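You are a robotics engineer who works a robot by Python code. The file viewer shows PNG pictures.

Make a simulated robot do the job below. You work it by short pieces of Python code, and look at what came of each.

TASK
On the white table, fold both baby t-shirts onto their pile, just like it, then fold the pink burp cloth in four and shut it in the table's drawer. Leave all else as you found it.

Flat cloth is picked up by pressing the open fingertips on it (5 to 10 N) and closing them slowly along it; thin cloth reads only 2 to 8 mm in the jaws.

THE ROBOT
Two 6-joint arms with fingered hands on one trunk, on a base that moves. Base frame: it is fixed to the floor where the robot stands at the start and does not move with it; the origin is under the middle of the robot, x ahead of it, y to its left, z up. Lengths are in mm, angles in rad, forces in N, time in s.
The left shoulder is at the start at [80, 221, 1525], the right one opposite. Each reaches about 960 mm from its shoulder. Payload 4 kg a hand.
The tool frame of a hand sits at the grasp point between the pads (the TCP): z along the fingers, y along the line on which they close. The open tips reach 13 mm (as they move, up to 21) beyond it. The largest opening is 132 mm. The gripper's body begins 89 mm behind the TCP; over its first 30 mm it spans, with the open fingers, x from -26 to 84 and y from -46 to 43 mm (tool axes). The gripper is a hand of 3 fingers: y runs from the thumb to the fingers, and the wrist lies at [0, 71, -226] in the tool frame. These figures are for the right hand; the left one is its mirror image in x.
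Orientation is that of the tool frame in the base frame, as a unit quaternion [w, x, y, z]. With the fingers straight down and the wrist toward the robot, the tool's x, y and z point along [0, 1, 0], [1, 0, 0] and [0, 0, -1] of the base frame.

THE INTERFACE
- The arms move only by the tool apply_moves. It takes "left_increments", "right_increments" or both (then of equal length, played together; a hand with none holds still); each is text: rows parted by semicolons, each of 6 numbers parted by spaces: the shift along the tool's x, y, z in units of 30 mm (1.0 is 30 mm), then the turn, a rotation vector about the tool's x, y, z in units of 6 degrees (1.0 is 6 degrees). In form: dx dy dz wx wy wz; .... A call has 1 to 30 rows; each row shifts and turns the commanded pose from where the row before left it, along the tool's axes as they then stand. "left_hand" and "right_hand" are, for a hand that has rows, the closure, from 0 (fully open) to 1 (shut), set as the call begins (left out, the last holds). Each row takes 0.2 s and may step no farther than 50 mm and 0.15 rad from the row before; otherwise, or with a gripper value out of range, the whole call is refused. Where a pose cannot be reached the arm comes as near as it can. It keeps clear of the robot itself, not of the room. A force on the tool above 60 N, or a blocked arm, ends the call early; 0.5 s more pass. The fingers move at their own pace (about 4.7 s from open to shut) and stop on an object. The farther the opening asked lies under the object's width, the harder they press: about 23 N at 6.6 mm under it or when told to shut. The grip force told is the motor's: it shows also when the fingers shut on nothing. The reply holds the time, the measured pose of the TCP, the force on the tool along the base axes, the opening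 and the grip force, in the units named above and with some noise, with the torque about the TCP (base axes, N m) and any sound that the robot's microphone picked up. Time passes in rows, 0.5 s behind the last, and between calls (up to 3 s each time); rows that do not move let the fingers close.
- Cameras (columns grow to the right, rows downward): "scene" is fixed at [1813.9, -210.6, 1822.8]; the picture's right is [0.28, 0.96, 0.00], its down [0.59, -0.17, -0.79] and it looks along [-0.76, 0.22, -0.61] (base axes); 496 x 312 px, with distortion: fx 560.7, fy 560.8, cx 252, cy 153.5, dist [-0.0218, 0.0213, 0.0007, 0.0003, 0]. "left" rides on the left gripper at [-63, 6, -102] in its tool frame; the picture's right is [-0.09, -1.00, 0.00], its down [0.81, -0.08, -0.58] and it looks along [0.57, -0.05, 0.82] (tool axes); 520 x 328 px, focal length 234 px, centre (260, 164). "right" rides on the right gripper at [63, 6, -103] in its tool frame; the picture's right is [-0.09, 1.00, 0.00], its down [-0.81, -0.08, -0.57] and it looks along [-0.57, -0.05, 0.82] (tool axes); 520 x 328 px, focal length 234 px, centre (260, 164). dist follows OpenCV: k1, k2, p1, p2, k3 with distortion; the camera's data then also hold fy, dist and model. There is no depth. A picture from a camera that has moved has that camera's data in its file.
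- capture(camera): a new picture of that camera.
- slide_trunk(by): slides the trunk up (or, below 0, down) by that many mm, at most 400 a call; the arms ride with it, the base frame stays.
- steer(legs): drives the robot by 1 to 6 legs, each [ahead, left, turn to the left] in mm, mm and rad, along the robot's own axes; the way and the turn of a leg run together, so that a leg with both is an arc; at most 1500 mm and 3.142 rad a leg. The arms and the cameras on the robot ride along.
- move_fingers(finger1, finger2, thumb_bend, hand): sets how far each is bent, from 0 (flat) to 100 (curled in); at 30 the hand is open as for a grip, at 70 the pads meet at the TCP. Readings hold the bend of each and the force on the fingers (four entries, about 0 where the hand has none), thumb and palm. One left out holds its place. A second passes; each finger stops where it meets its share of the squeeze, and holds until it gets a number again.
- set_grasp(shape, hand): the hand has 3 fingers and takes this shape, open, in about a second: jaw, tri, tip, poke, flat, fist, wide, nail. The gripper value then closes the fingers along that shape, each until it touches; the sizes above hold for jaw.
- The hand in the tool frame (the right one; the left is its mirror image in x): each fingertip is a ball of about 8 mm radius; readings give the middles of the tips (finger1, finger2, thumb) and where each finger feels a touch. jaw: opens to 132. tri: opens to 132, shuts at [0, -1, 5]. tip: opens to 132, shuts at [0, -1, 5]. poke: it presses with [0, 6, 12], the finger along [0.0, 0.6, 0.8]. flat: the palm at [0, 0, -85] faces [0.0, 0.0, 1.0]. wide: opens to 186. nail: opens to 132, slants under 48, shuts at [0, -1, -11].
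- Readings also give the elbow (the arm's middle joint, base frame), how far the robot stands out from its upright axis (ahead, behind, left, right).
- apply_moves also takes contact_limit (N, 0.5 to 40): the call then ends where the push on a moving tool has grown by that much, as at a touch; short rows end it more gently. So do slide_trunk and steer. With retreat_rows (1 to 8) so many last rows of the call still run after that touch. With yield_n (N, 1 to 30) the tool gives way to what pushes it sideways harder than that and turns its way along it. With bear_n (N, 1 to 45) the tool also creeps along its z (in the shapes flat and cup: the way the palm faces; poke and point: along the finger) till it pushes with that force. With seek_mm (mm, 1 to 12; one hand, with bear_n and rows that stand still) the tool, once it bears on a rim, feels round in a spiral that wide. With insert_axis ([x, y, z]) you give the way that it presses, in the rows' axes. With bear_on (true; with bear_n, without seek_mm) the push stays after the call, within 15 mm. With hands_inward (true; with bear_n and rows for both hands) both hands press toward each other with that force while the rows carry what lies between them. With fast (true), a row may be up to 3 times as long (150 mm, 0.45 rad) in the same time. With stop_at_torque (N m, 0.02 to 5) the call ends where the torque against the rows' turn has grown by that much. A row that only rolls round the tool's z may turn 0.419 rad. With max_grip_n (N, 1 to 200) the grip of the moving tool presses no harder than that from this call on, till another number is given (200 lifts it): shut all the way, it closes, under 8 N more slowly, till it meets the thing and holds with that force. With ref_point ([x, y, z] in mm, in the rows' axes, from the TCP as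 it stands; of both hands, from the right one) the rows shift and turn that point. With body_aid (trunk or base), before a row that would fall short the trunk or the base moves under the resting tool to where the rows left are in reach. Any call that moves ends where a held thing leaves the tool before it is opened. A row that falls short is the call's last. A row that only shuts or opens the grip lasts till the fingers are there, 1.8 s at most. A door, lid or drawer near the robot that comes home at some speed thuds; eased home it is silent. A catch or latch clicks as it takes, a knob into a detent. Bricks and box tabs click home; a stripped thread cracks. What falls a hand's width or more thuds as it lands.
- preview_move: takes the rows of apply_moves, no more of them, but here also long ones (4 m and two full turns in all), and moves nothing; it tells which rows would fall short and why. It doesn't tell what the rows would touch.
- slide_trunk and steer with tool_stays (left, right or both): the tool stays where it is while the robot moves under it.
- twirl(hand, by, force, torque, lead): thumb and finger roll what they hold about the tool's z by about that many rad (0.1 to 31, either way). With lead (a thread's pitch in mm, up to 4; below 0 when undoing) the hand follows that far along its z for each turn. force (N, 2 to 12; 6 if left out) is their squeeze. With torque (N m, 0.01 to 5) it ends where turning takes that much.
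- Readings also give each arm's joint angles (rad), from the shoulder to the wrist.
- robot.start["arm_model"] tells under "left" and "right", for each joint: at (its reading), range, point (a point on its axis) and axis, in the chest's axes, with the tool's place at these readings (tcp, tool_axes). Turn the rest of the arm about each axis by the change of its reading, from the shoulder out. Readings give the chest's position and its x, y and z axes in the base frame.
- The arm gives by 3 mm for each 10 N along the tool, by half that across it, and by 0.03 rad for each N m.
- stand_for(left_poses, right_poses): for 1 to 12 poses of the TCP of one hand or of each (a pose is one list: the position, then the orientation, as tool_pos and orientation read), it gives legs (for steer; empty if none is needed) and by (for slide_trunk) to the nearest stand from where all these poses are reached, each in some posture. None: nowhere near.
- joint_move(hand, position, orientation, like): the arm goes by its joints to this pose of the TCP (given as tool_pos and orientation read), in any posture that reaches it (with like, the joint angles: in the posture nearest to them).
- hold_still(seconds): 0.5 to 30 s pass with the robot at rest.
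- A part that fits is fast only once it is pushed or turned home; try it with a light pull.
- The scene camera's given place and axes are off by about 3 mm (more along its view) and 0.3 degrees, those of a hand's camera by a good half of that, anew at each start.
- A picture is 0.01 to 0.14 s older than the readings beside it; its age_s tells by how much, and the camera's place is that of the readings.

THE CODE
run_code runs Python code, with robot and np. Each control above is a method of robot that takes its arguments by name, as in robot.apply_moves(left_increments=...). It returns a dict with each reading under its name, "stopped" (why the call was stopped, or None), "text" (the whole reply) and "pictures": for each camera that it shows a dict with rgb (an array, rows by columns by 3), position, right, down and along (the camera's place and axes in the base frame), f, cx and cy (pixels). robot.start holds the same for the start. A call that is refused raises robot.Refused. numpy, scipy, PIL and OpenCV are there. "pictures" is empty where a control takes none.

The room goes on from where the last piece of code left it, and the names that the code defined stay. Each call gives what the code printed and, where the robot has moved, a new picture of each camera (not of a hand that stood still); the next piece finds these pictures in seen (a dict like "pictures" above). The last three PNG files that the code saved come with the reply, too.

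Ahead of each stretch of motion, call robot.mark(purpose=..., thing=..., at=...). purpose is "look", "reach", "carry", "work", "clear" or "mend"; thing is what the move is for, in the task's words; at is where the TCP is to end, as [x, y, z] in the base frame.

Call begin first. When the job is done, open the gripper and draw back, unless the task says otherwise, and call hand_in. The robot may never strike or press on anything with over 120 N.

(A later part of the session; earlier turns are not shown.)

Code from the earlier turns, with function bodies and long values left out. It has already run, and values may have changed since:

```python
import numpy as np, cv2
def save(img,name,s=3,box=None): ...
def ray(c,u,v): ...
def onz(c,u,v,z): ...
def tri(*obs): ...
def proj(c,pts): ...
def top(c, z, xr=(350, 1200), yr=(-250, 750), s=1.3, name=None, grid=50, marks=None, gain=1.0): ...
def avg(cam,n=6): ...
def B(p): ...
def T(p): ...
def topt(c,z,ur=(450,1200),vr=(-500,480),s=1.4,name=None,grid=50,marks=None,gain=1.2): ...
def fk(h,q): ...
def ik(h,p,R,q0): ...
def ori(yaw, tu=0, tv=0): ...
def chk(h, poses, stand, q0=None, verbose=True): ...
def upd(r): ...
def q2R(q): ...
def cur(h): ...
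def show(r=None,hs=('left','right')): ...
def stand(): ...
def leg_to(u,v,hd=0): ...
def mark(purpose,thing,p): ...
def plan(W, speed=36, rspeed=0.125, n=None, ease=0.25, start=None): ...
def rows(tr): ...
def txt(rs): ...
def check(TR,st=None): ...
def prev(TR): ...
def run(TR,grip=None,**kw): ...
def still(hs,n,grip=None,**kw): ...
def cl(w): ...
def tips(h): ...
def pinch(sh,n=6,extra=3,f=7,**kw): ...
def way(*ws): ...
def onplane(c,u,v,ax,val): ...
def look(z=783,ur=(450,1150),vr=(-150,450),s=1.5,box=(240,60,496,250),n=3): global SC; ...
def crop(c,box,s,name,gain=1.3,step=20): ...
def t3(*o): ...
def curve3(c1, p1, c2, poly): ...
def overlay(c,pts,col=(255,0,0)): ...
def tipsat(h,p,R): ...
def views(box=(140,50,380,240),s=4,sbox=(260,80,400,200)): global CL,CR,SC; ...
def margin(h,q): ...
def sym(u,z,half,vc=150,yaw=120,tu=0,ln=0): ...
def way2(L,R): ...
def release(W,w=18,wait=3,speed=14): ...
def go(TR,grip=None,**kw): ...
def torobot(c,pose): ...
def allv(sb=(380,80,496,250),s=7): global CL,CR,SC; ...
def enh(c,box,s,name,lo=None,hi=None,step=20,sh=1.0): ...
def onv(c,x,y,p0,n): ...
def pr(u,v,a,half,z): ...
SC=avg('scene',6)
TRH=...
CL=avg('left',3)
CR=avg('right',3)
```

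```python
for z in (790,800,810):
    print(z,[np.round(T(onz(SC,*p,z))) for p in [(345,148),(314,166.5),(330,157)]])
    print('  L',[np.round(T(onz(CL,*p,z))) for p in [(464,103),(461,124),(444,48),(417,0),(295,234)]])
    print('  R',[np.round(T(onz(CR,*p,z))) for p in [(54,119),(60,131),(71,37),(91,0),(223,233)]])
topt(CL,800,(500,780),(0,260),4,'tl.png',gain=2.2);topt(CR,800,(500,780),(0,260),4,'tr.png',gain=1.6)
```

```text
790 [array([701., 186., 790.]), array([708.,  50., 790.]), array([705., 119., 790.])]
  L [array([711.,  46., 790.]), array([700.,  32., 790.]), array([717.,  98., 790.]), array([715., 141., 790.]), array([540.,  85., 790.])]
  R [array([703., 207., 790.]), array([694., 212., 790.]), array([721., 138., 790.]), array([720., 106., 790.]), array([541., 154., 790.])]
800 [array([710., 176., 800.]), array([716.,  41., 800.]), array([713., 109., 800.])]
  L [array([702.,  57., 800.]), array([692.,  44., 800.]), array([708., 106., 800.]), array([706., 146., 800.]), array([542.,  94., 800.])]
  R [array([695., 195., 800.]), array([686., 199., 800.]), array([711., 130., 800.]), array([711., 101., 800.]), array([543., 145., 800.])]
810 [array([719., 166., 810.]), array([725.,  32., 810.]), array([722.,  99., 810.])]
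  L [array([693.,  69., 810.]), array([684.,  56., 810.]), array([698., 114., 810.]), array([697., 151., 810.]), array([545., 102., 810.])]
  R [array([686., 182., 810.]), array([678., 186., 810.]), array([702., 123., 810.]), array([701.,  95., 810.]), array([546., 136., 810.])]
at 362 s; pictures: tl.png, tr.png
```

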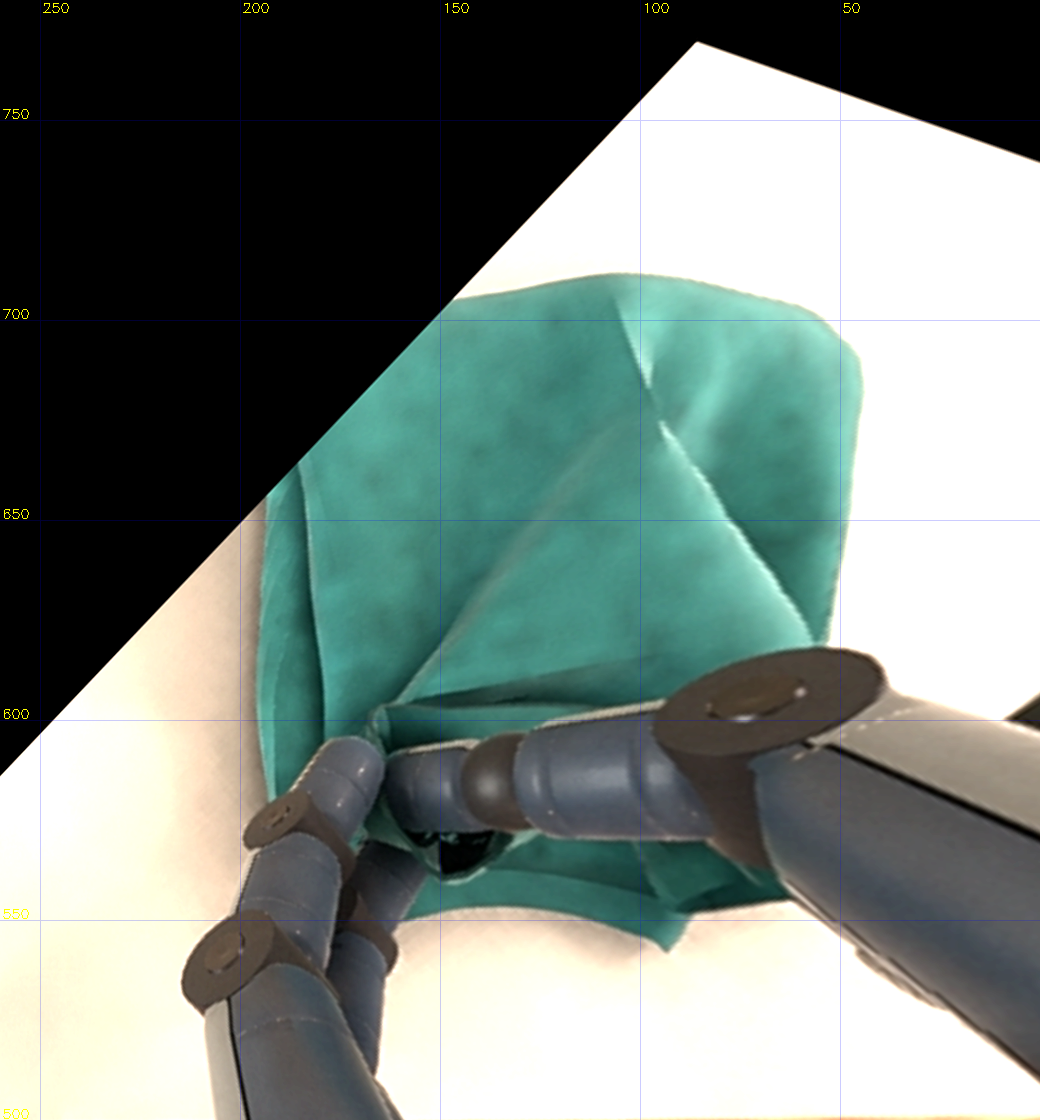

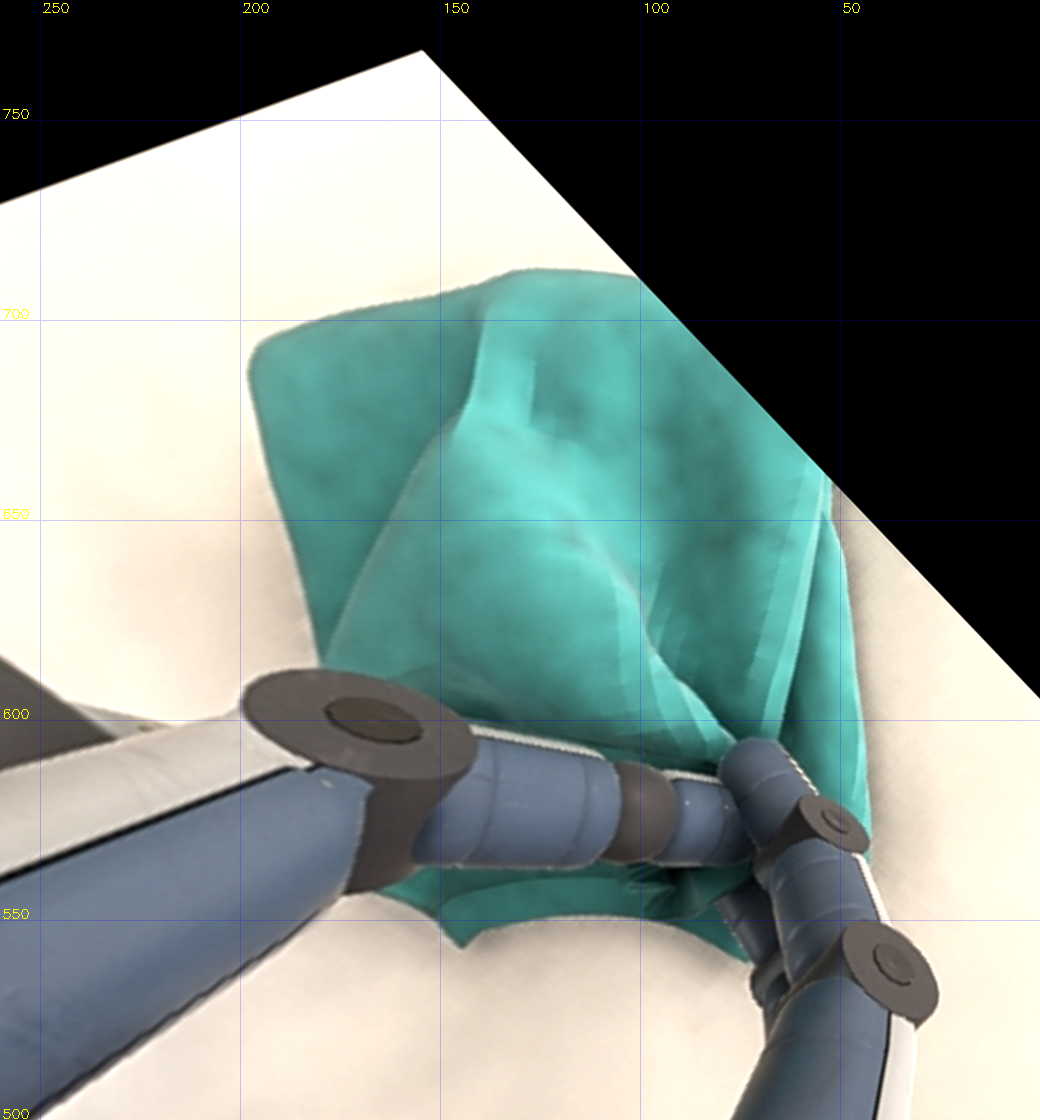

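```python
mark('clear','teal t-shirt',(552,171,872))
W=way(sym(560,830,53,vc=120.5,yaw=128,tu=22),sym(548,850,55,vc=120.5,yaw=128,tu=20),sym(556,880,55,vc=120.5,yaw=129,tu=16))
TRx=plan(W,speed=14); check(TRx)
W2=way(sym(610,905,52,vc=119,yaw=134,tu=8),sym(680,890,48,vc=119,yaw=141,tu=-2),sym(702,862,47,vc=119,yaw=143,tu=-5))
TRy=plan(W2,start={h:TRx[h][-1] for h in TRx}); check(TRy)
print(len(TRx['left']),len(TRy['left']))
```

```text
left n 7 maxerr 0.0 at 1 qmin [-0.73 -0.51  2.13 -0.09 -0.97  2.84] qmax [-0.67 -0.45  2.31  0.02 -0.69  2.9 ] dq 0.07 step 13 0.03
right n 7 maxerr 0.0 at 3 qmin [-0.56 -0.58  2.16  0.14 -0.97  2.58] qmax [-0.5  -0.51  2.35  0.19 -0.67  2.64] dq 0.07 step 13 0.03
left n 6 maxerr 0.0 at 0 qmin [-0.67 -0.45  1.83  0.02 -1.36  2.83] qmax [-0.38  0.1   2.31  0.2  -0.97  2.91] dq 0.15 step 35 0.10
right n 6 maxerr 0.0 at 1 qmin [-0.5  -0.51  1.87  0.19 -1.39  2.64] qmax [-0.28  0.07  2.35  0.26 -0.97  2.82] dq 0.17 step 35 0.10
8 7
at 362 s; pictures: none, as the robot has not moved
```

```python
release(W,w=22)
mark('reach','teal t-shirt',(699,166,801))
go(plan(W2),grip=cl(32))
allv((260,100,410,210),8)
```

```text
left n 10 maxerr 0.0 at 4 qmin [-0.73 -0.51  2.13 -0.09 -0.97  2.84] qmax [-0.67 -0.45  2.31  0.02 -0.69  2.9 ] dq 0.07 step 13 0.03
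right n 10 maxerr 0.0 at 6 qmin [-0.56 -0.58  2.16  0.14 -0.97  2.58] qmax [-0.5  -0.51  2.35  0.19 -0.67  2.64] dq 0.07 step 13 0.03
t 364.9 stopped: None []
left [556.  174.7 879.8] yaw 128 z [ 0.28  0.   -0.96] F [ 0.6 -0.1 -0.3] w 20.6 g 0.1 ff [0.0, 0.0, 0.0, 0.1, 0.0, 0.0] q [-0.66 -0.43  2.31  0.03 -0.98  2.82]
right [556.6  65.1 880.2] yaw -128 z [ 0.27 -0.01 -0.96] F [0.2 0.2 0.1] w 22.0 g 0.1 ff [0.0, 0.1, 0.0, 0.0, 0.0, 0.0] q [-0.49 -0.5   2.35  0.18 -0.98  2.63]
left n 6 maxerr 0.0 at 0 qmin [-0.67 -0.44  1.83  0.02 -1.36  2.83] qmax [-0.38  0.1   2.31  0.2  -0.98  2.91] dq 0.15 step 35 0.10
right n 6 maxerr 0.0 at 1 qmin [-0.51 -0.51  1.87  0.17 -1.39  2.64] qmax [-0.28  0.07  2.35  0.26 -0.97  2.82] dq 0.16 step 35 0.10
t 366.7 stopped: None []
left [702.3 165.9 862.4] yaw 143 z [-0.09  0.   -1.  ] F [-0.6 -0.8 -0.6] w 30.4 g 0.0 ff [0.0, 0.0, 0.0, 0.0, 0.0, 0.1] q [-0.38  0.11  1.82  0.2  -1.34  2.91]
right [702.   72.7 861.7] yaw -143 z [-0.09  0.01 -1.  ] F [-0.2 -0.9  0.1] w 31.5 g 0.0 ff [0.0, 0.0, 0.0, 0.0, 0.1, 0.0] q [-0.28  0.07  1.87  0.26 -1.36  2.81]
at 367 s; pictures: scene, right, left, l.png, r.png, s.png
```

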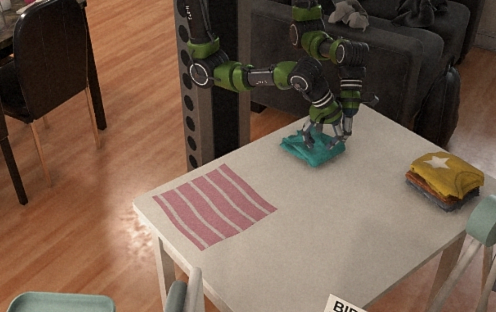

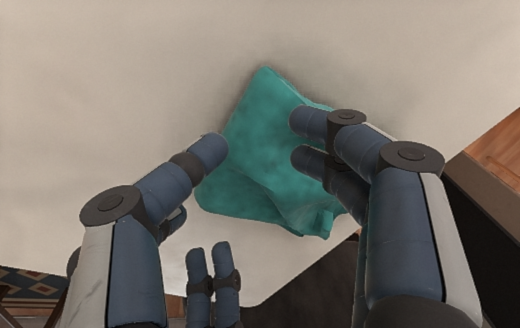

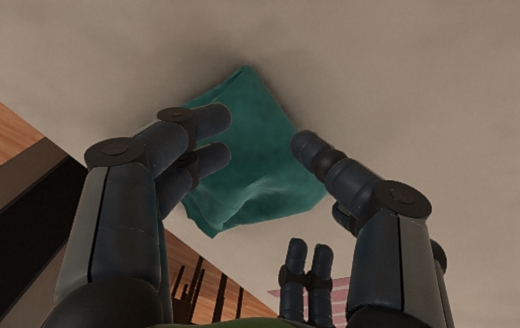

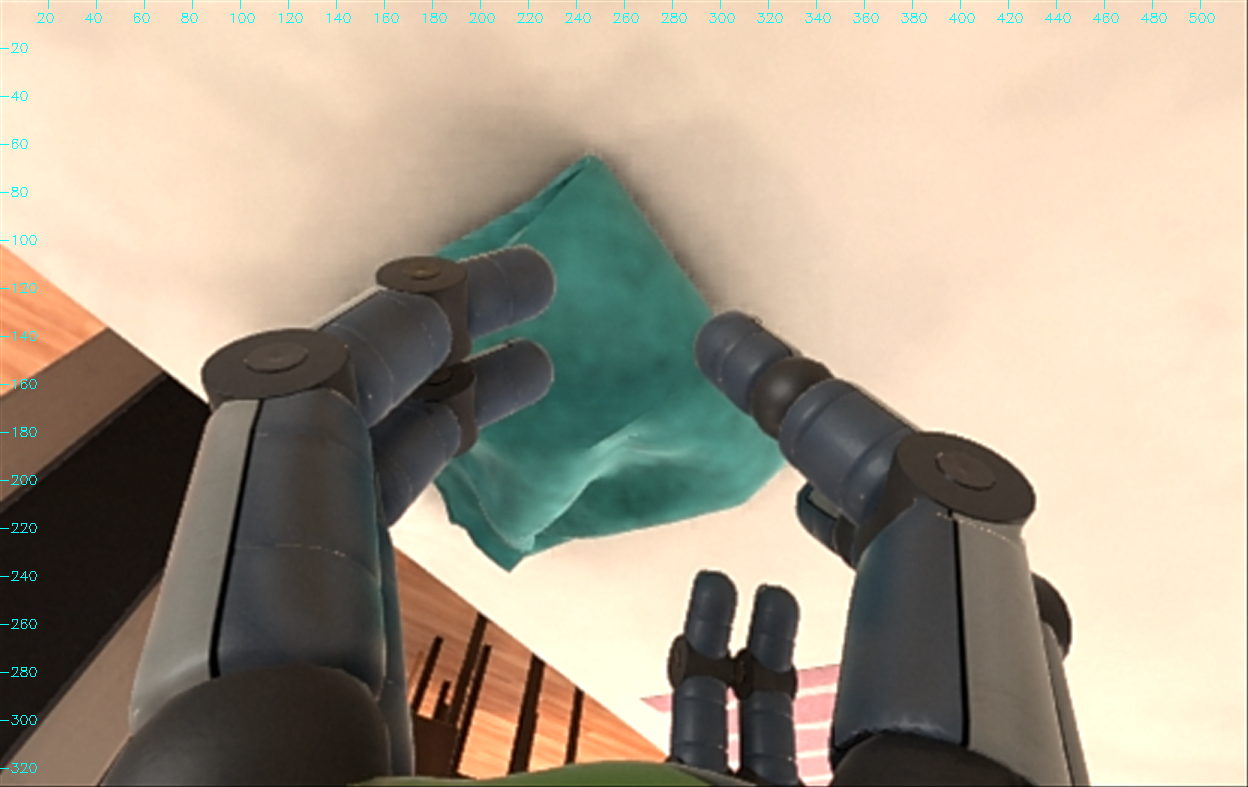

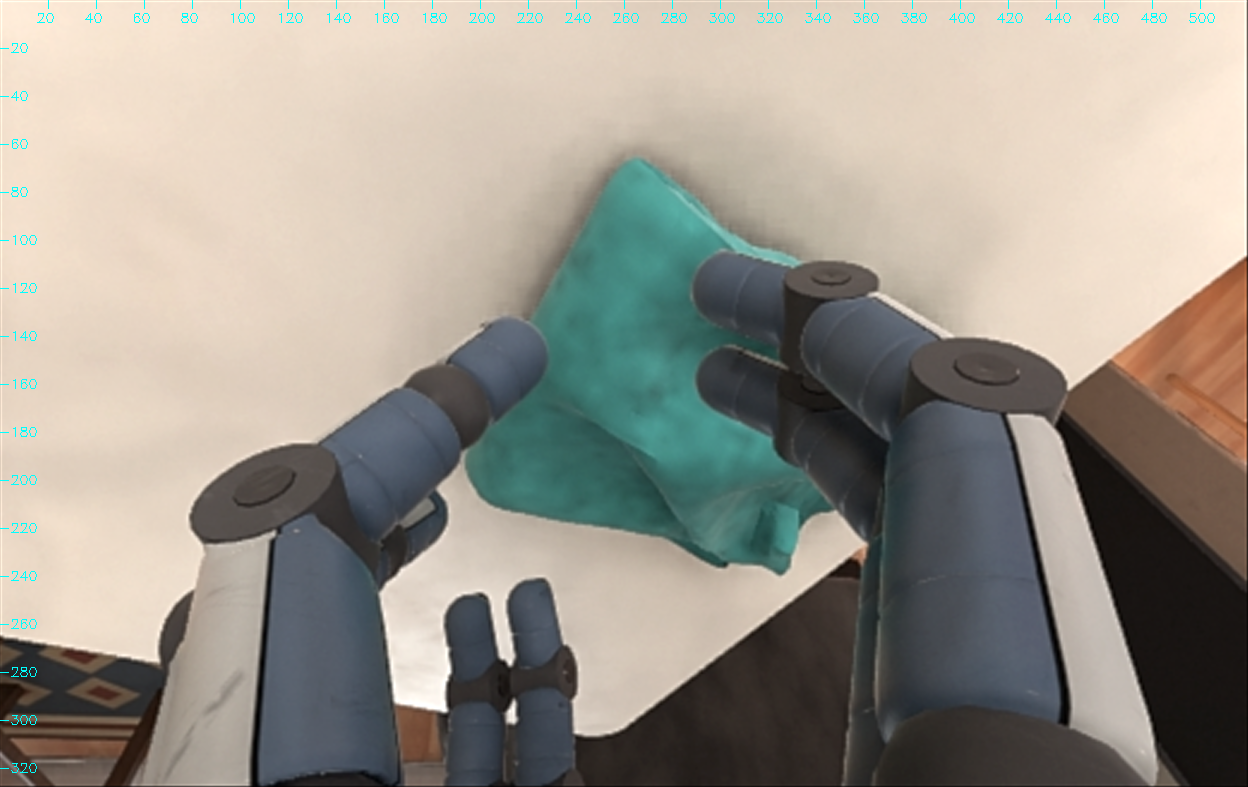

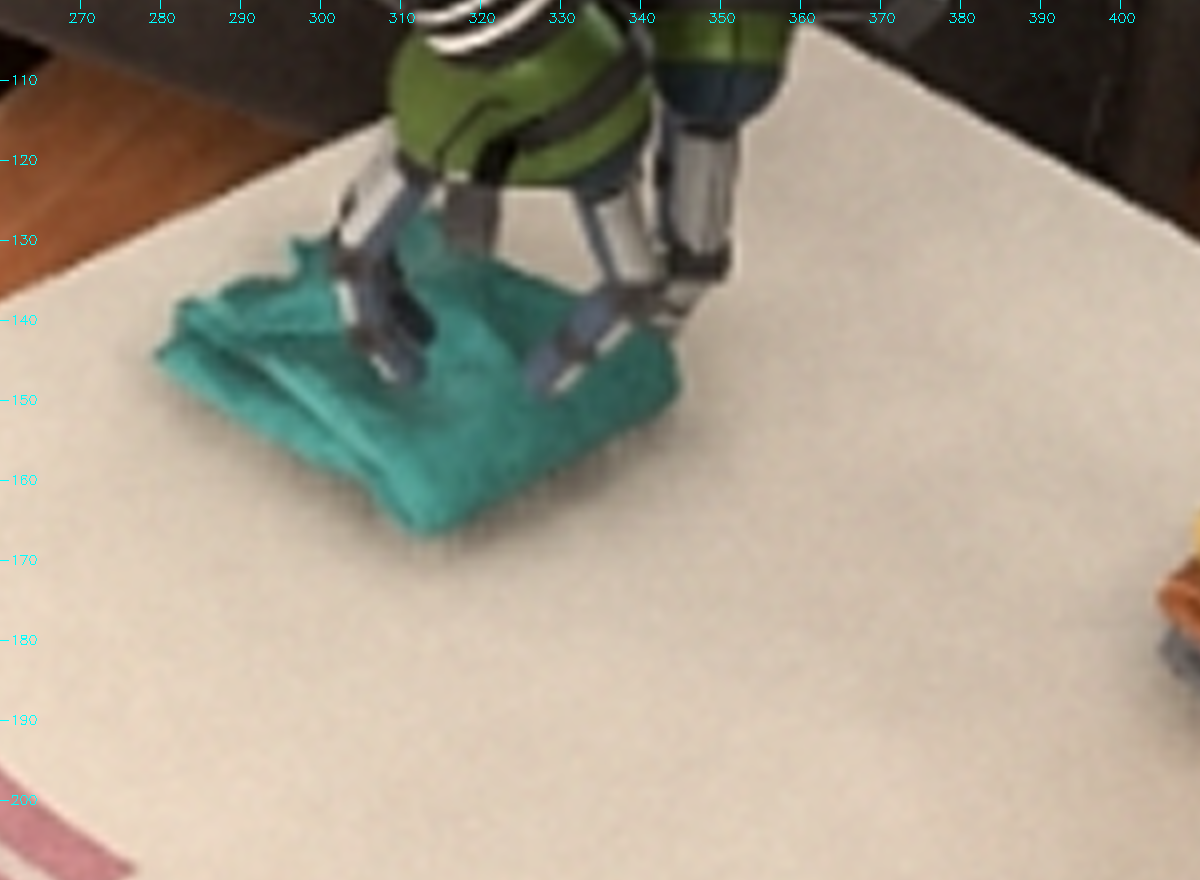

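```python
print(t3((CL,246,64),(CR,195,192)))
print(t3((CR,266,65),(CL,326,195)))
print(t3((CR,266,65),(SC,313,165)))
print(t3((CL,246,64),(SC,345,147)))
for z in (795,800):
  print([np.round(T(onz(CL,*p,z))) for p in [(246,64),(270,94),(295,128)]],[np.round(T(onz(CR,*p,z))) for p in [(266,65),(255,70),(240,98),(224,130)]])
print(tips('left'),tips('right'))
topt(CL,797,(500,780),(0,260),4,'tl.png',gain=2.2);topt(CR,797,(500,780),(0,260),4,'tr.png',gain=1.4)
```

```text
(array([699., 192., 784.]), [0.3, 0.3])
(array([703.,  49., 792.]), [2.2, 2.2])
(array([706.,  48., 795.]), [0.5, 0.5])
(array([699., 191., 789.]), [1.9, 1.9])
[array([702., 193., 795.]), array([706., 167., 795.]), array([709., 133., 795.])] [array([706.,  48., 795.]), array([711.,  55., 795.]), array([710.,  77., 795.]), array([708., 107., 795.])]
[array([704., 194., 800.]), array([707., 168., 800.]), array([710., 135., 800.])] [array([707.,  47., 800.]), array([712.,  54., 800.]), array([711.,  75., 800.]), array([709., 104., 800.])]
[array([690.32120316, 190.19988863, 857.62250102]), array([675.64280669, 170.84947156, 858.49200439]), array([721.53508374, 150.64734913, 855.91069535])] [array([689.50243951,  48.38119953, 858.06682386]), array([675.91952076,  67.51833203, 859.48966541]), array([722.07737681,  88.23533681, 855.88022805])]
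at 367 s; pictures: tl.png, tr.png
```

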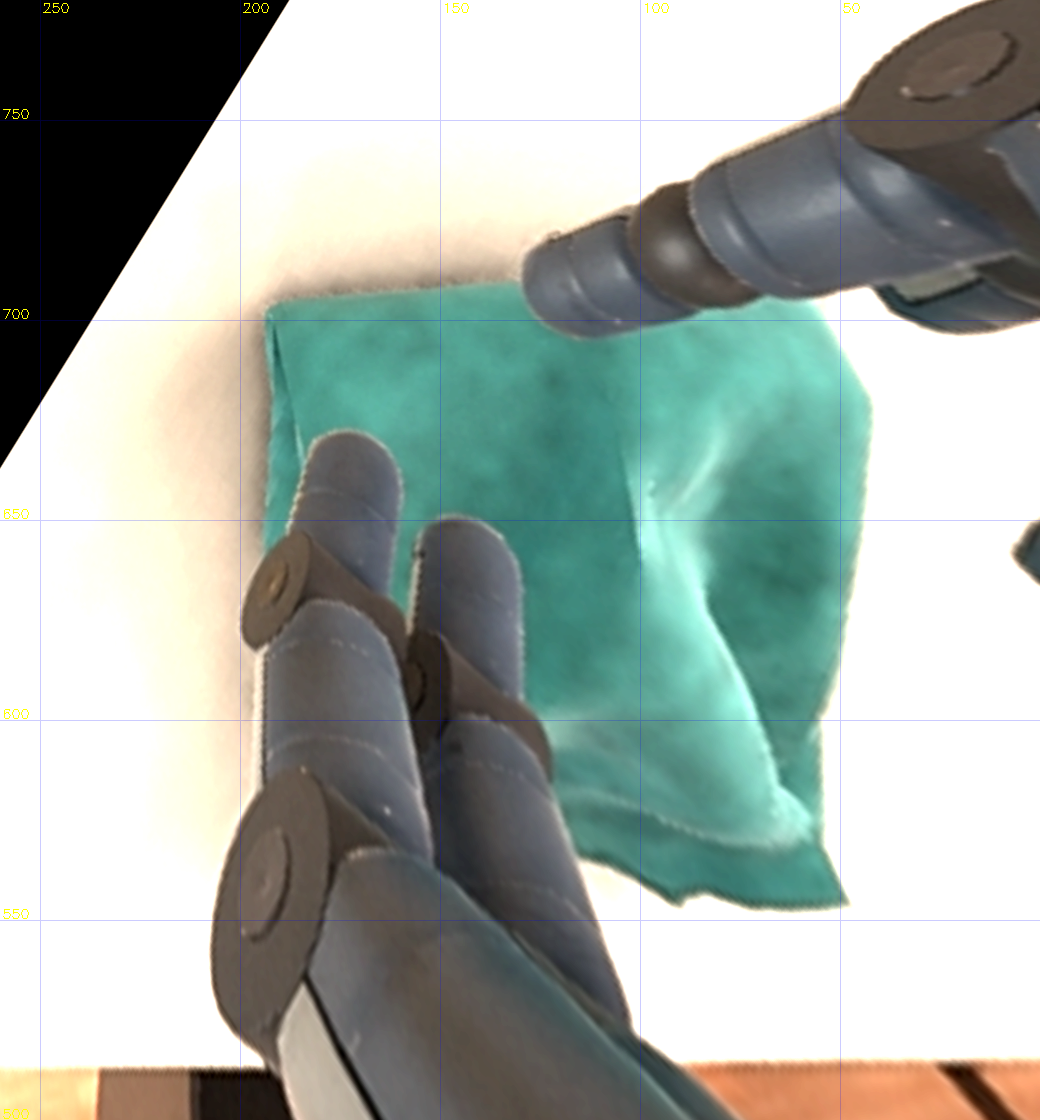

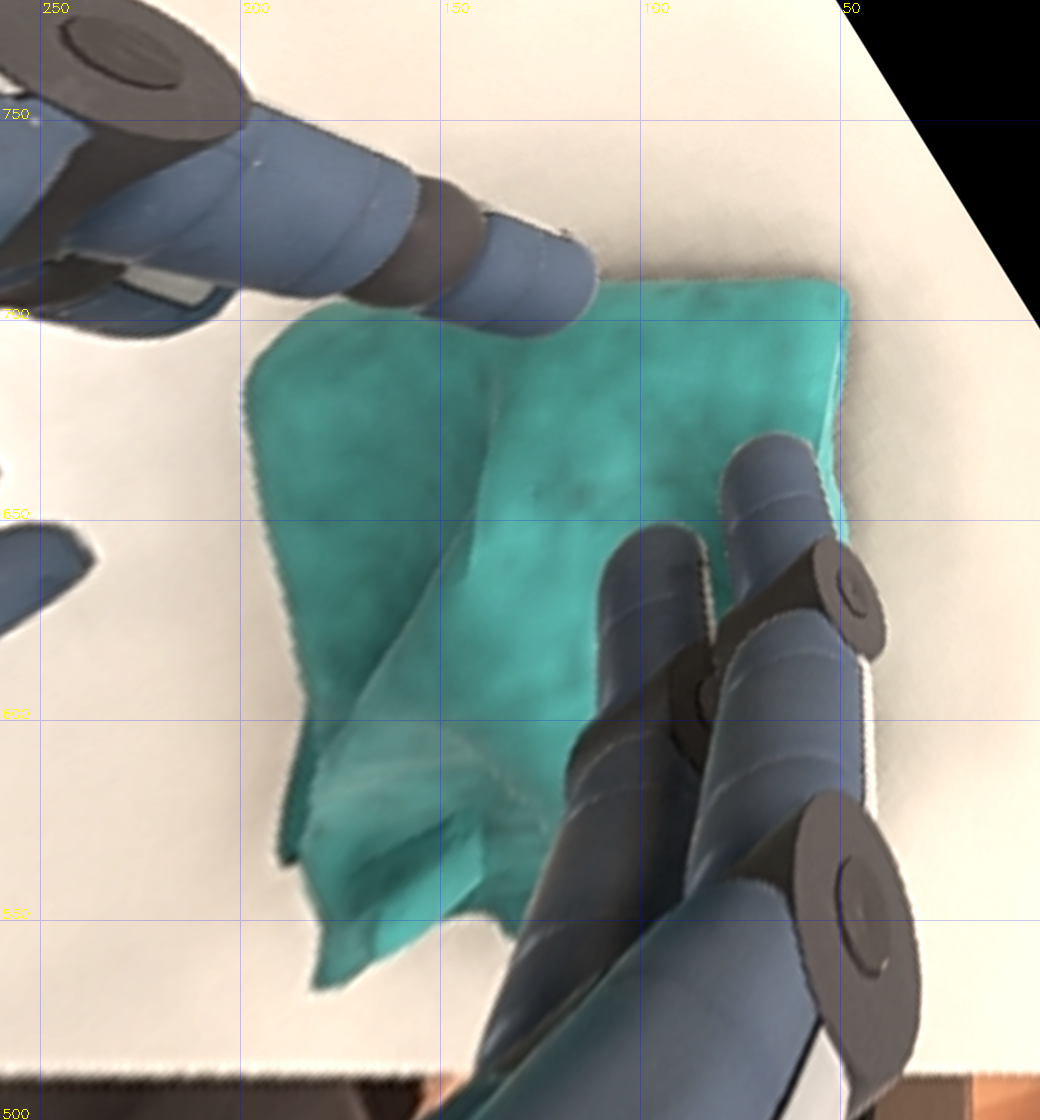

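```python
W=way2([([703,165.5,825],ori(143,-5)),([702,165.5,802],ori(143,-5))],[([704,75,825],ori(-143,-5)),([704,75,802],ori(-143,-5))])
go(plan(W,speed=16))
still(['left','right'],4,bear_n=8)
print(tips('left'),tips('right'))
allv((260,100,410,210),8)
```

```text
left n 5 maxerr 0.0 at 0 qmin [-0.38  0.07  1.68  0.2  -1.34  2.88] qmax [-0.38  0.1   1.83  0.21 -1.16  2.91] dq 0.04 step 15 0.00
right n 5 maxerr 0.0 at 3 qmin [-0.29  0.05  1.71  0.26 -1.36  2.78] qmax [-0.28  0.07  1.87  0.27 -1.19  2.81] dq 0.04 step 15 0.00
t 368.4 stopped: None []
left [702.1 165.  801.8] yaw 143 z [-0.08 -0.   -1.  ] F [-0.1 -0.2  1.6] w 30.4 g 0.1 ff [0.1, 0.0, 0.0, 0.0, 0.1, 0.1] q [-0.38  0.08  1.68  0.21 -1.16  2.88]
right [704.8  75.  802. ] yaw -143 z [-0.09 -0.   -1.  ] F [-0.3  0.   1.7] w 31.5 g 0.2 ff [0.0, 0.0, 0.0, 0.1, 0.1, 0.0] q [-0.28  0.05  1.71  0.27 -1.19  2.78]
t 369.9 stopped: None []
left [701.9 165.3 798.7] yaw 143 z [-0.08 -0.   -1.  ] F [ 0.4 -0.7  5.5] w 31.5 g 0.0 ff [0.0, 0.0, 0.0, 0.0, 0.0, 0.0] q [-0.38  0.08  1.67  0.21 -1.15  2.88]
right [704.3  75.2 799. ] yaw -143 z [-0.09 -0.   -1.  ] F [-0.3 -0.5  6.8] w 31.8 g 0.2 ff [0.0, 0.0, 0.1, 0.0, 0.1, 0.0] q [-0.28  0.06  1.7   0.27 -1.19  2.78]
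[array([689.79806167, 189.20867741, 795.04490923]), array([675.10051587, 170.33119571, 795.33271493]), array([721.27148289, 150.24644476, 792.38066761])] [array([691.60920645,  50.95918924, 795.55309815]), array([678.13162441,  70.18029426, 796.83914032]), array([724.4002109 ,  90.61741036, 793.05599485])]
at 370 s; pictures: scene, right, left, l.png, r.png, s.png
```

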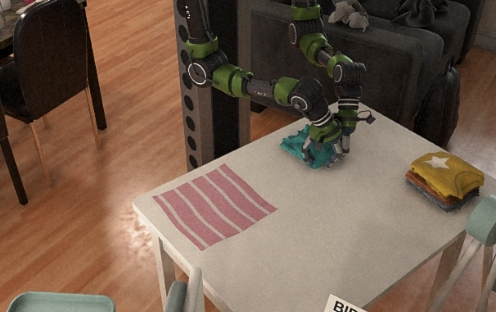

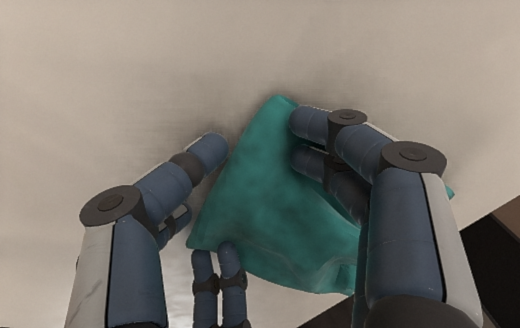

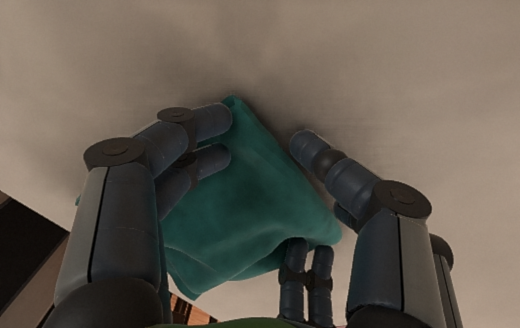

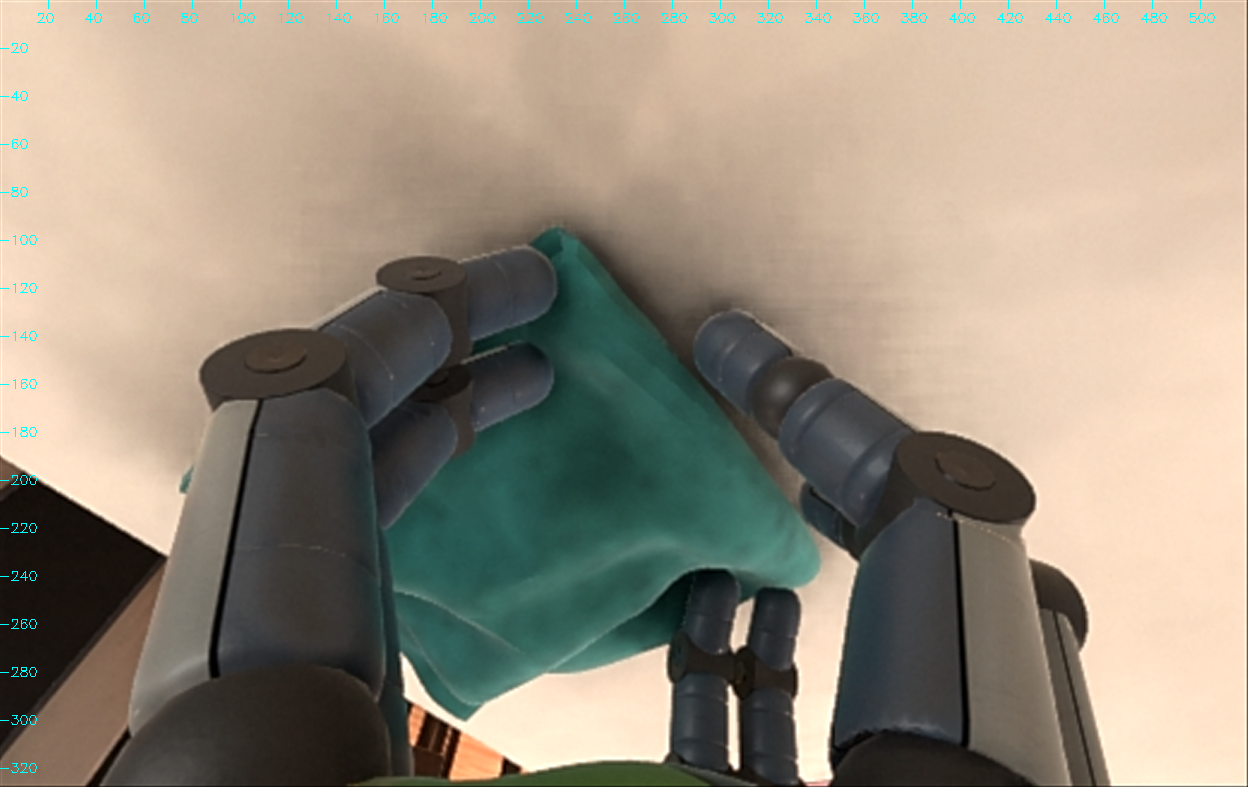

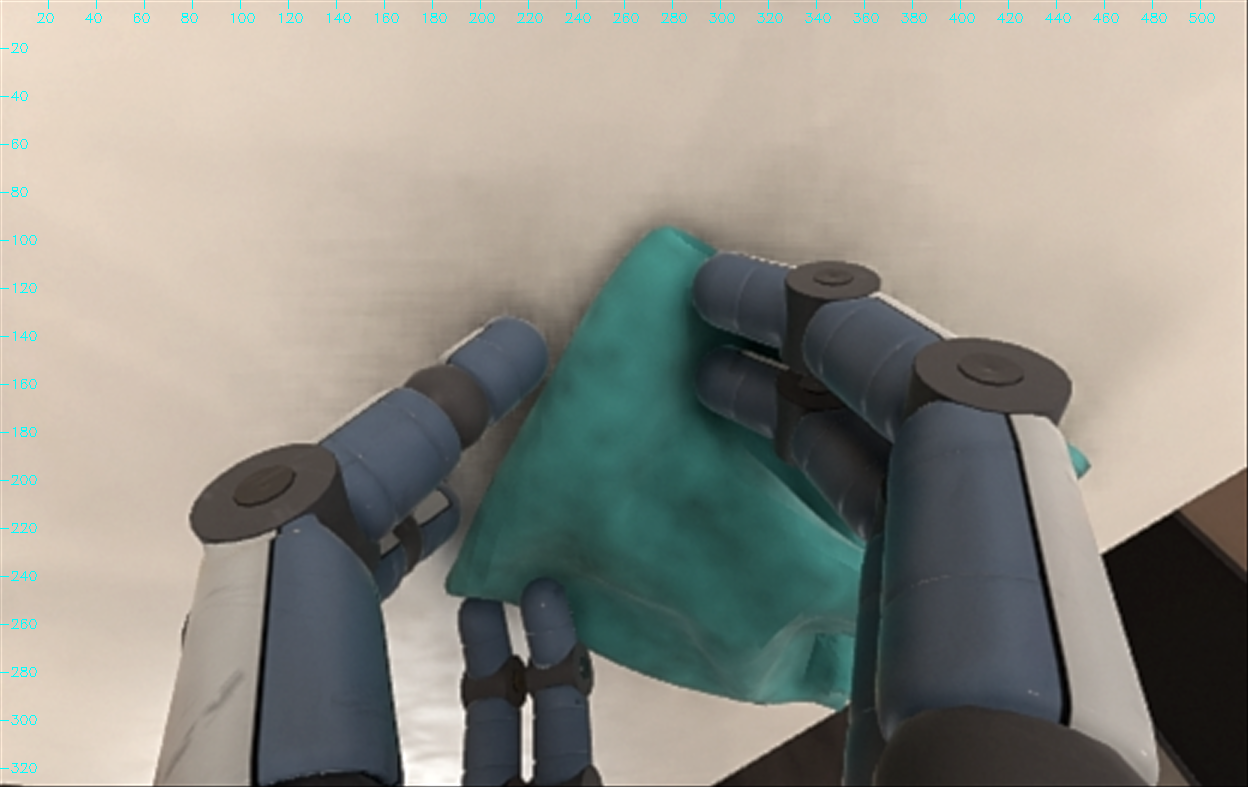

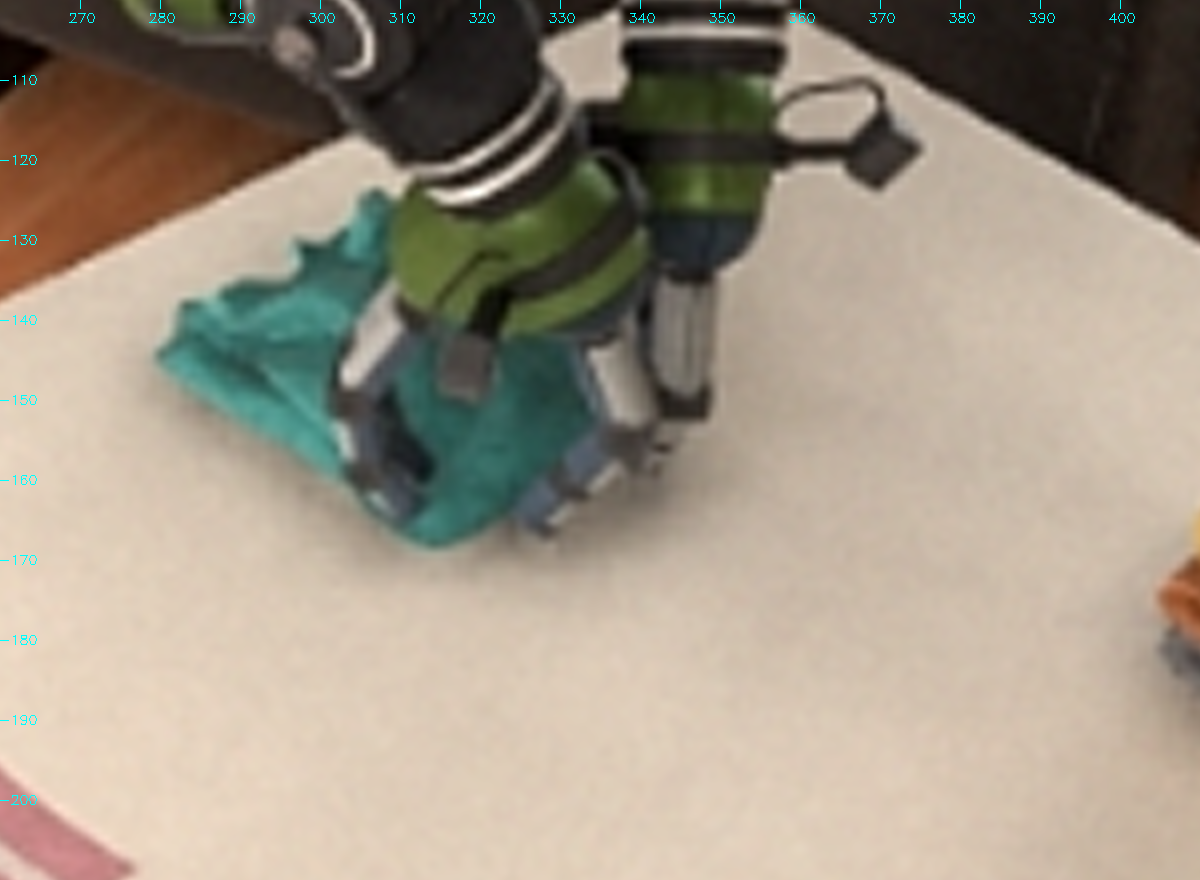

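```python
import dis
dis.dis(pinch)
```

```text
2           RESUME                   0

   3           BUILD_MAP                0
               STORE_FAST               5 (TR)

   4           LOAD_FAST                0 (sh)
               LOAD_ATTR                1 (items + NULL|self)
               CALL                     0
               GET_ITER
       L1:     FOR_ITER                98 (to L6)
               UNPACK_SEQUENCE          2
               STORE_FAST_STORE_FAST  103 (h, d)

   5           LOAD_GLOBAL              3 (cur + NULL)
               LOAD_FAST                6 (h)
               CALL                     1
               UNPACK_SEQUENCE          2
               STORE_FAST_STORE_FAST  137 (p, R)
               LOAD_GLOBAL              4 (np)
               LOAD_ATTR                7 (array + NULL|self)
               LOAD_FAST                7 (d)
               LOAD_GLOBAL              8 (float)
               CALL                     2
               STORE_FAST               7 (d)

   6           LOAD_GLOBAL             11 (range + NULL)
               LOAD_FAST_LOAD_FAST     18 (n, extra)
               BINARY_OP                0 (+)
               LOAD_CONST               1 (1)
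               BINARY_OP                0 (+)
               CALL                     1
               GET_ITER
               LOAD_FAST_AND_CLEAR     10 (i)
               SWAP                     2
       L2:     BUILD_LIST               0
               SWAP                     2
               GET_ITER
       L3:     FOR_ITER                24 (to L4)
               STORE_FAST_LOAD_FAST   168 (i, p)
               LOAD_FAST                7 (d)
               LOAD_GLOBAL             13 (min + NULL)
               LOAD_CONST               1 (1)
               LOAD_FAST_LOAD_FAST    161 (i, n)
               BINARY_OP               11 (/)
               CALL                     2
               BINARY_OP                5 (*)
               BINARY_OP                0 (+)
               LOAD_FAST                9 (R)
               BUILD_TUPLE              2
               LIST_APPEND              2
               JUMP_BACKWARD           26 (to L3)
       L4:     END_FOR
               POP_TOP
       L5:     SWAP                     2
               STORE_FAST              10 (i)
               LOAD_FAST_LOAD_FAST     86 (TR, h)
               STORE_SUBSCR
               JUMP_BACKWARD          100 (to L1)

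   4   L6:     END_FOR
               POP_TOP

   7           LOAD_GLOBAL             15 (run + NULL)
               LOAD_FAST                5 (TR)
               LOAD_CONST               2 (1.0)
               BUILD_TUPLE              2
               LOAD_CONST               3 ('bear_n')
               LOAD_FAST                3 (f)
               BUILD_MAP                1
               LOAD_FAST                4 (kw)
               DICT_MERGE               1
               CALL_FUNCTION_EX         1
               RETURN_VALUE

  --   L7:     SWAP                     2
               POP_TOP

   6           SWAP                     2
               STORE_FAST              10 (i)
               RERAISE                  0
ExceptionTable:
  L2 to L5 -> L7 [3]
at 370 s; pictures: none, as the robot has not moved
```

```python
mark('carry','teal t-shirt',(915,326,872))
pinch({'left':(-7,4,0),'right':(-7,-4,0)})
pl,_=cur('left');pr,_=cur('right');half=(pl[1]-pr[1])/2;vc=(pl[1]+pr[1])/2;print(half,vc)
W=way(sym(695,825,half,vc=vc,yaw=143,tu=-3),sym(684,870,half,vc=vc,yaw=142,tu=4),sym(668,925,half,vc=vc+3,yaw=141,tu=14),sym(672,985,half,vc=vc+10,yaw=141,tu=24),sym(730,1045,half,vc=vc+25,yaw=143,tu=30),sym(860,1066,half,vc=173,yaw=145,tu=30))
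TRl=plan(W,speed=24); check(TRl)
allv((260,100,410,210),8)
```

```text
t 372.1 stopped: None []
left [695.8 168.1 798.7] yaw 143 z [-0.08 -0.   -1.  ] F [ 0.1 -2.   4.2] w 1.4 g 23.2 ff [0.1, 0.0, 0.0, 0.0, 0.1, 0.1] q [-0.38  0.06  1.69  0.21 -1.15  2.88]
right [697.9  71.6 799.8] yaw -143 z [-0.09 -0.   -1.  ] F [0.5 1.1 5.2] w 1.0 g 23.1 ff [0.0, 0.1, 0.0, 0.0, 0.0, 0.1] q [-0.28  0.04  1.73  0.27 -1.19  2.77]
48.27866809649988 119.84657718705421
left n 22 maxerr 0.0 at 22 qmin [-0.51 -0.15  1.7  -0.03 -1.21  2.68] qmax [-0.23  0.3   2.38  0.21 -1.15  2.9 ] dq 0.09 step 26 0.07
right n 22 maxerr 0.0 at 22 qmin [-0.46 -0.17  1.73 -0.   -1.23  2.77] qmax [-0.29  0.34  2.38  0.27 -1.13  2.82] dq 0.09 step 26 0.07
at 373 s; pictures: scene, right, left, l.png, r.png, s.png
```

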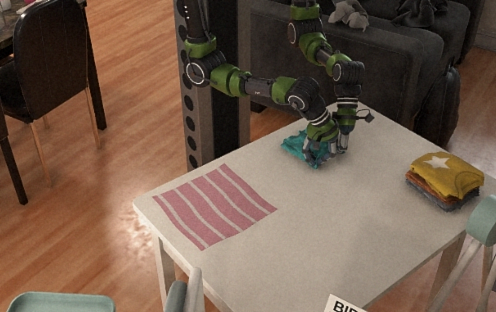

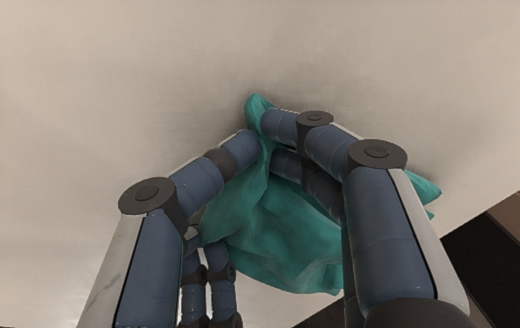

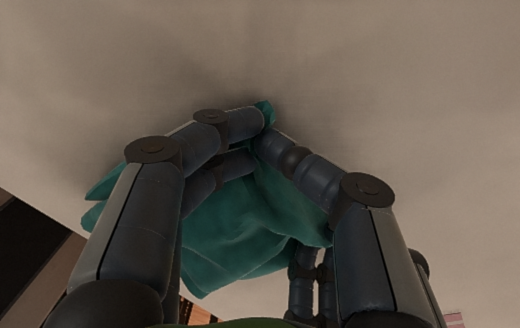

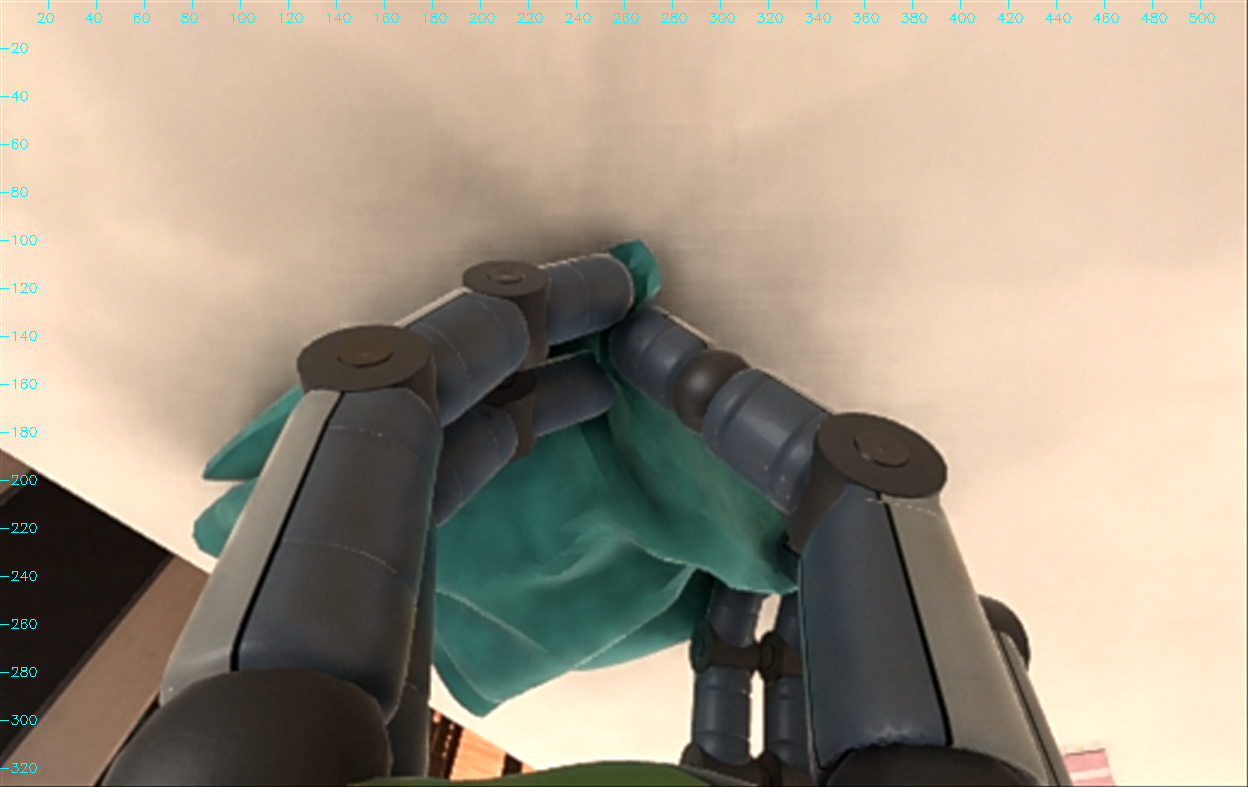

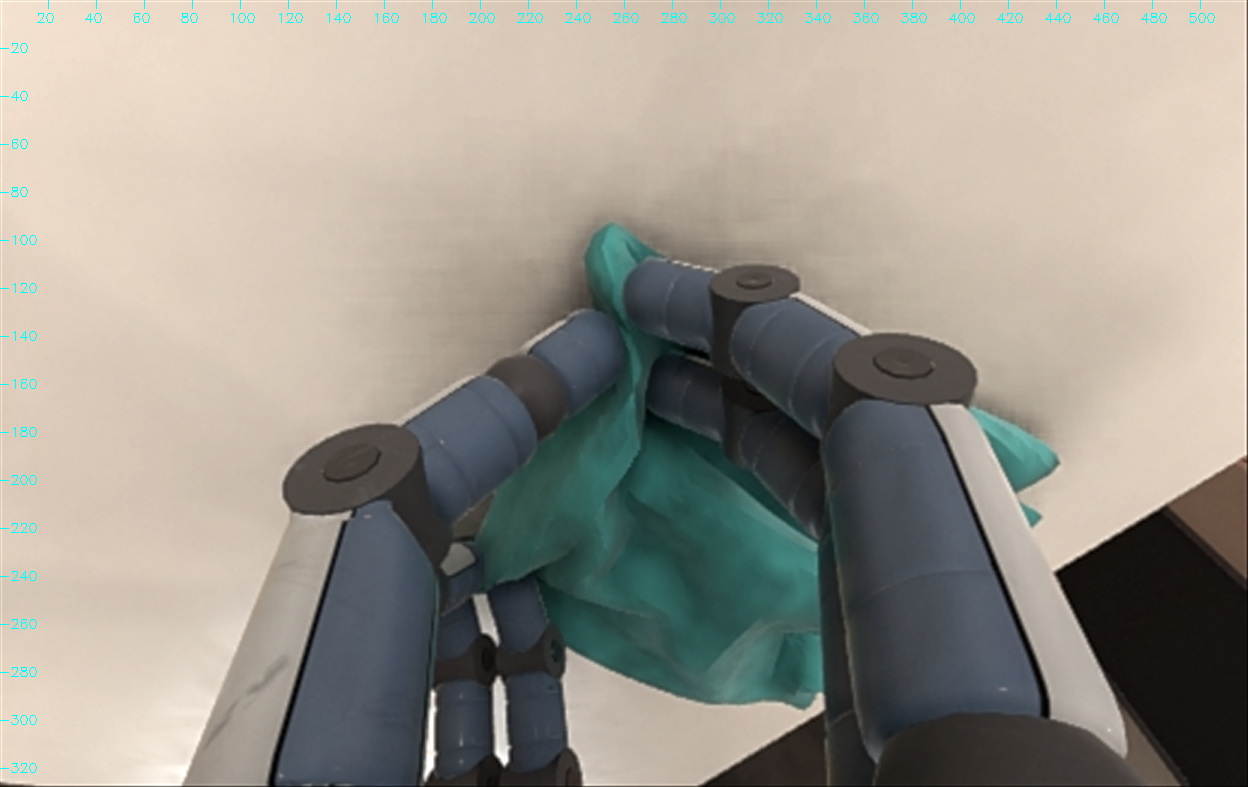

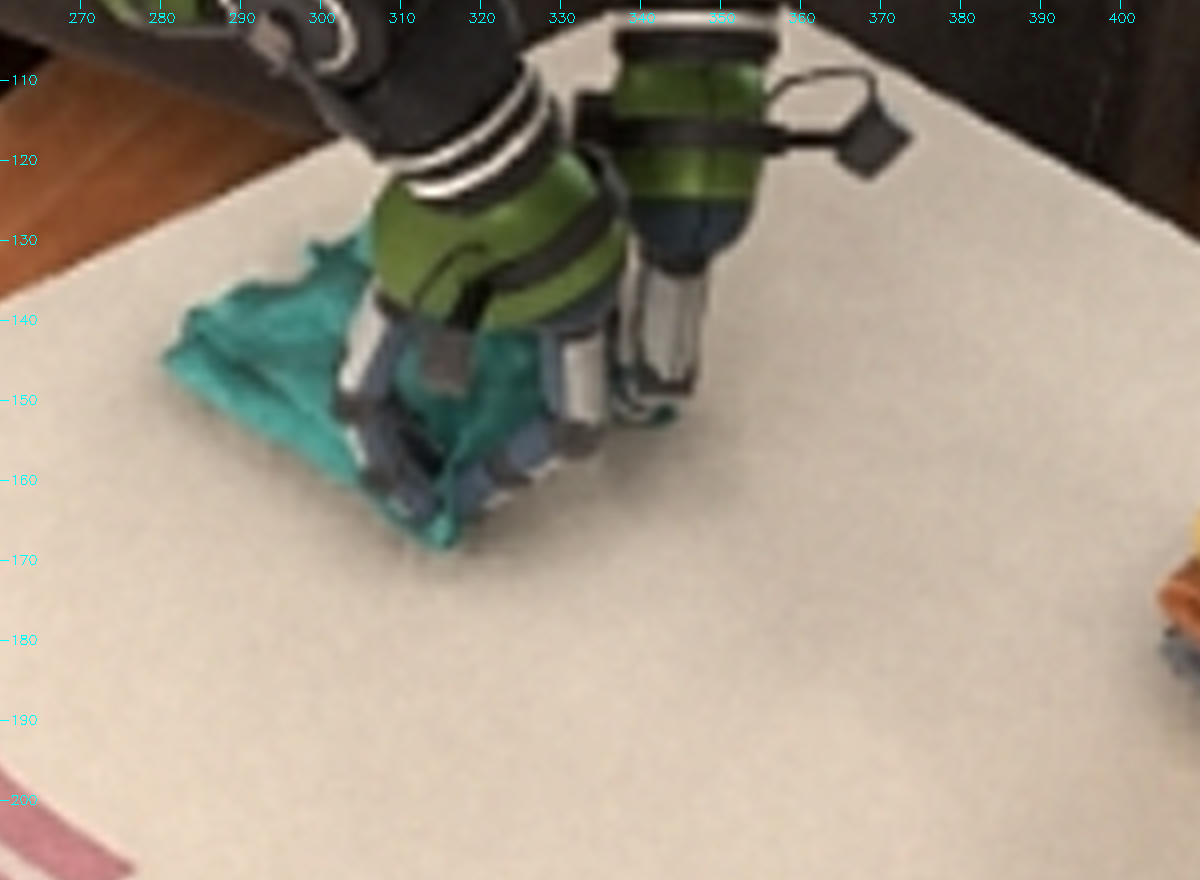

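```python
run({h:t[:7] for h,t in TRl.items()})
allv((260,80,410,190),8)
```

```text
t 374.6 stopped: None []
left [677.4 169.  885. ] yaw 141 z [ 0.12 -0.   -0.99] F [ 0.7 -3.3 -0.3] w 1.0 g 23.2 ff [0.0, 0.0, 0.1, 0.1, 0.1, 0.1] q [-0.44 -0.05  2.04  0.12 -1.2   2.89]
right [677.7  71.6 884.8] yaw -142 z [ 0.13  0.   -0.99] F [ 0.4  2.4 -0.6] w 1.0 g 22.9 ff [0.0, 0.0, 0.0, 0.0, 0.1, 0.1] q [-0.33 -0.1   2.09  0.19 -1.21  2.78]
at 375 s; pictures: scene, right, left, l.png, r.png, s.png
```

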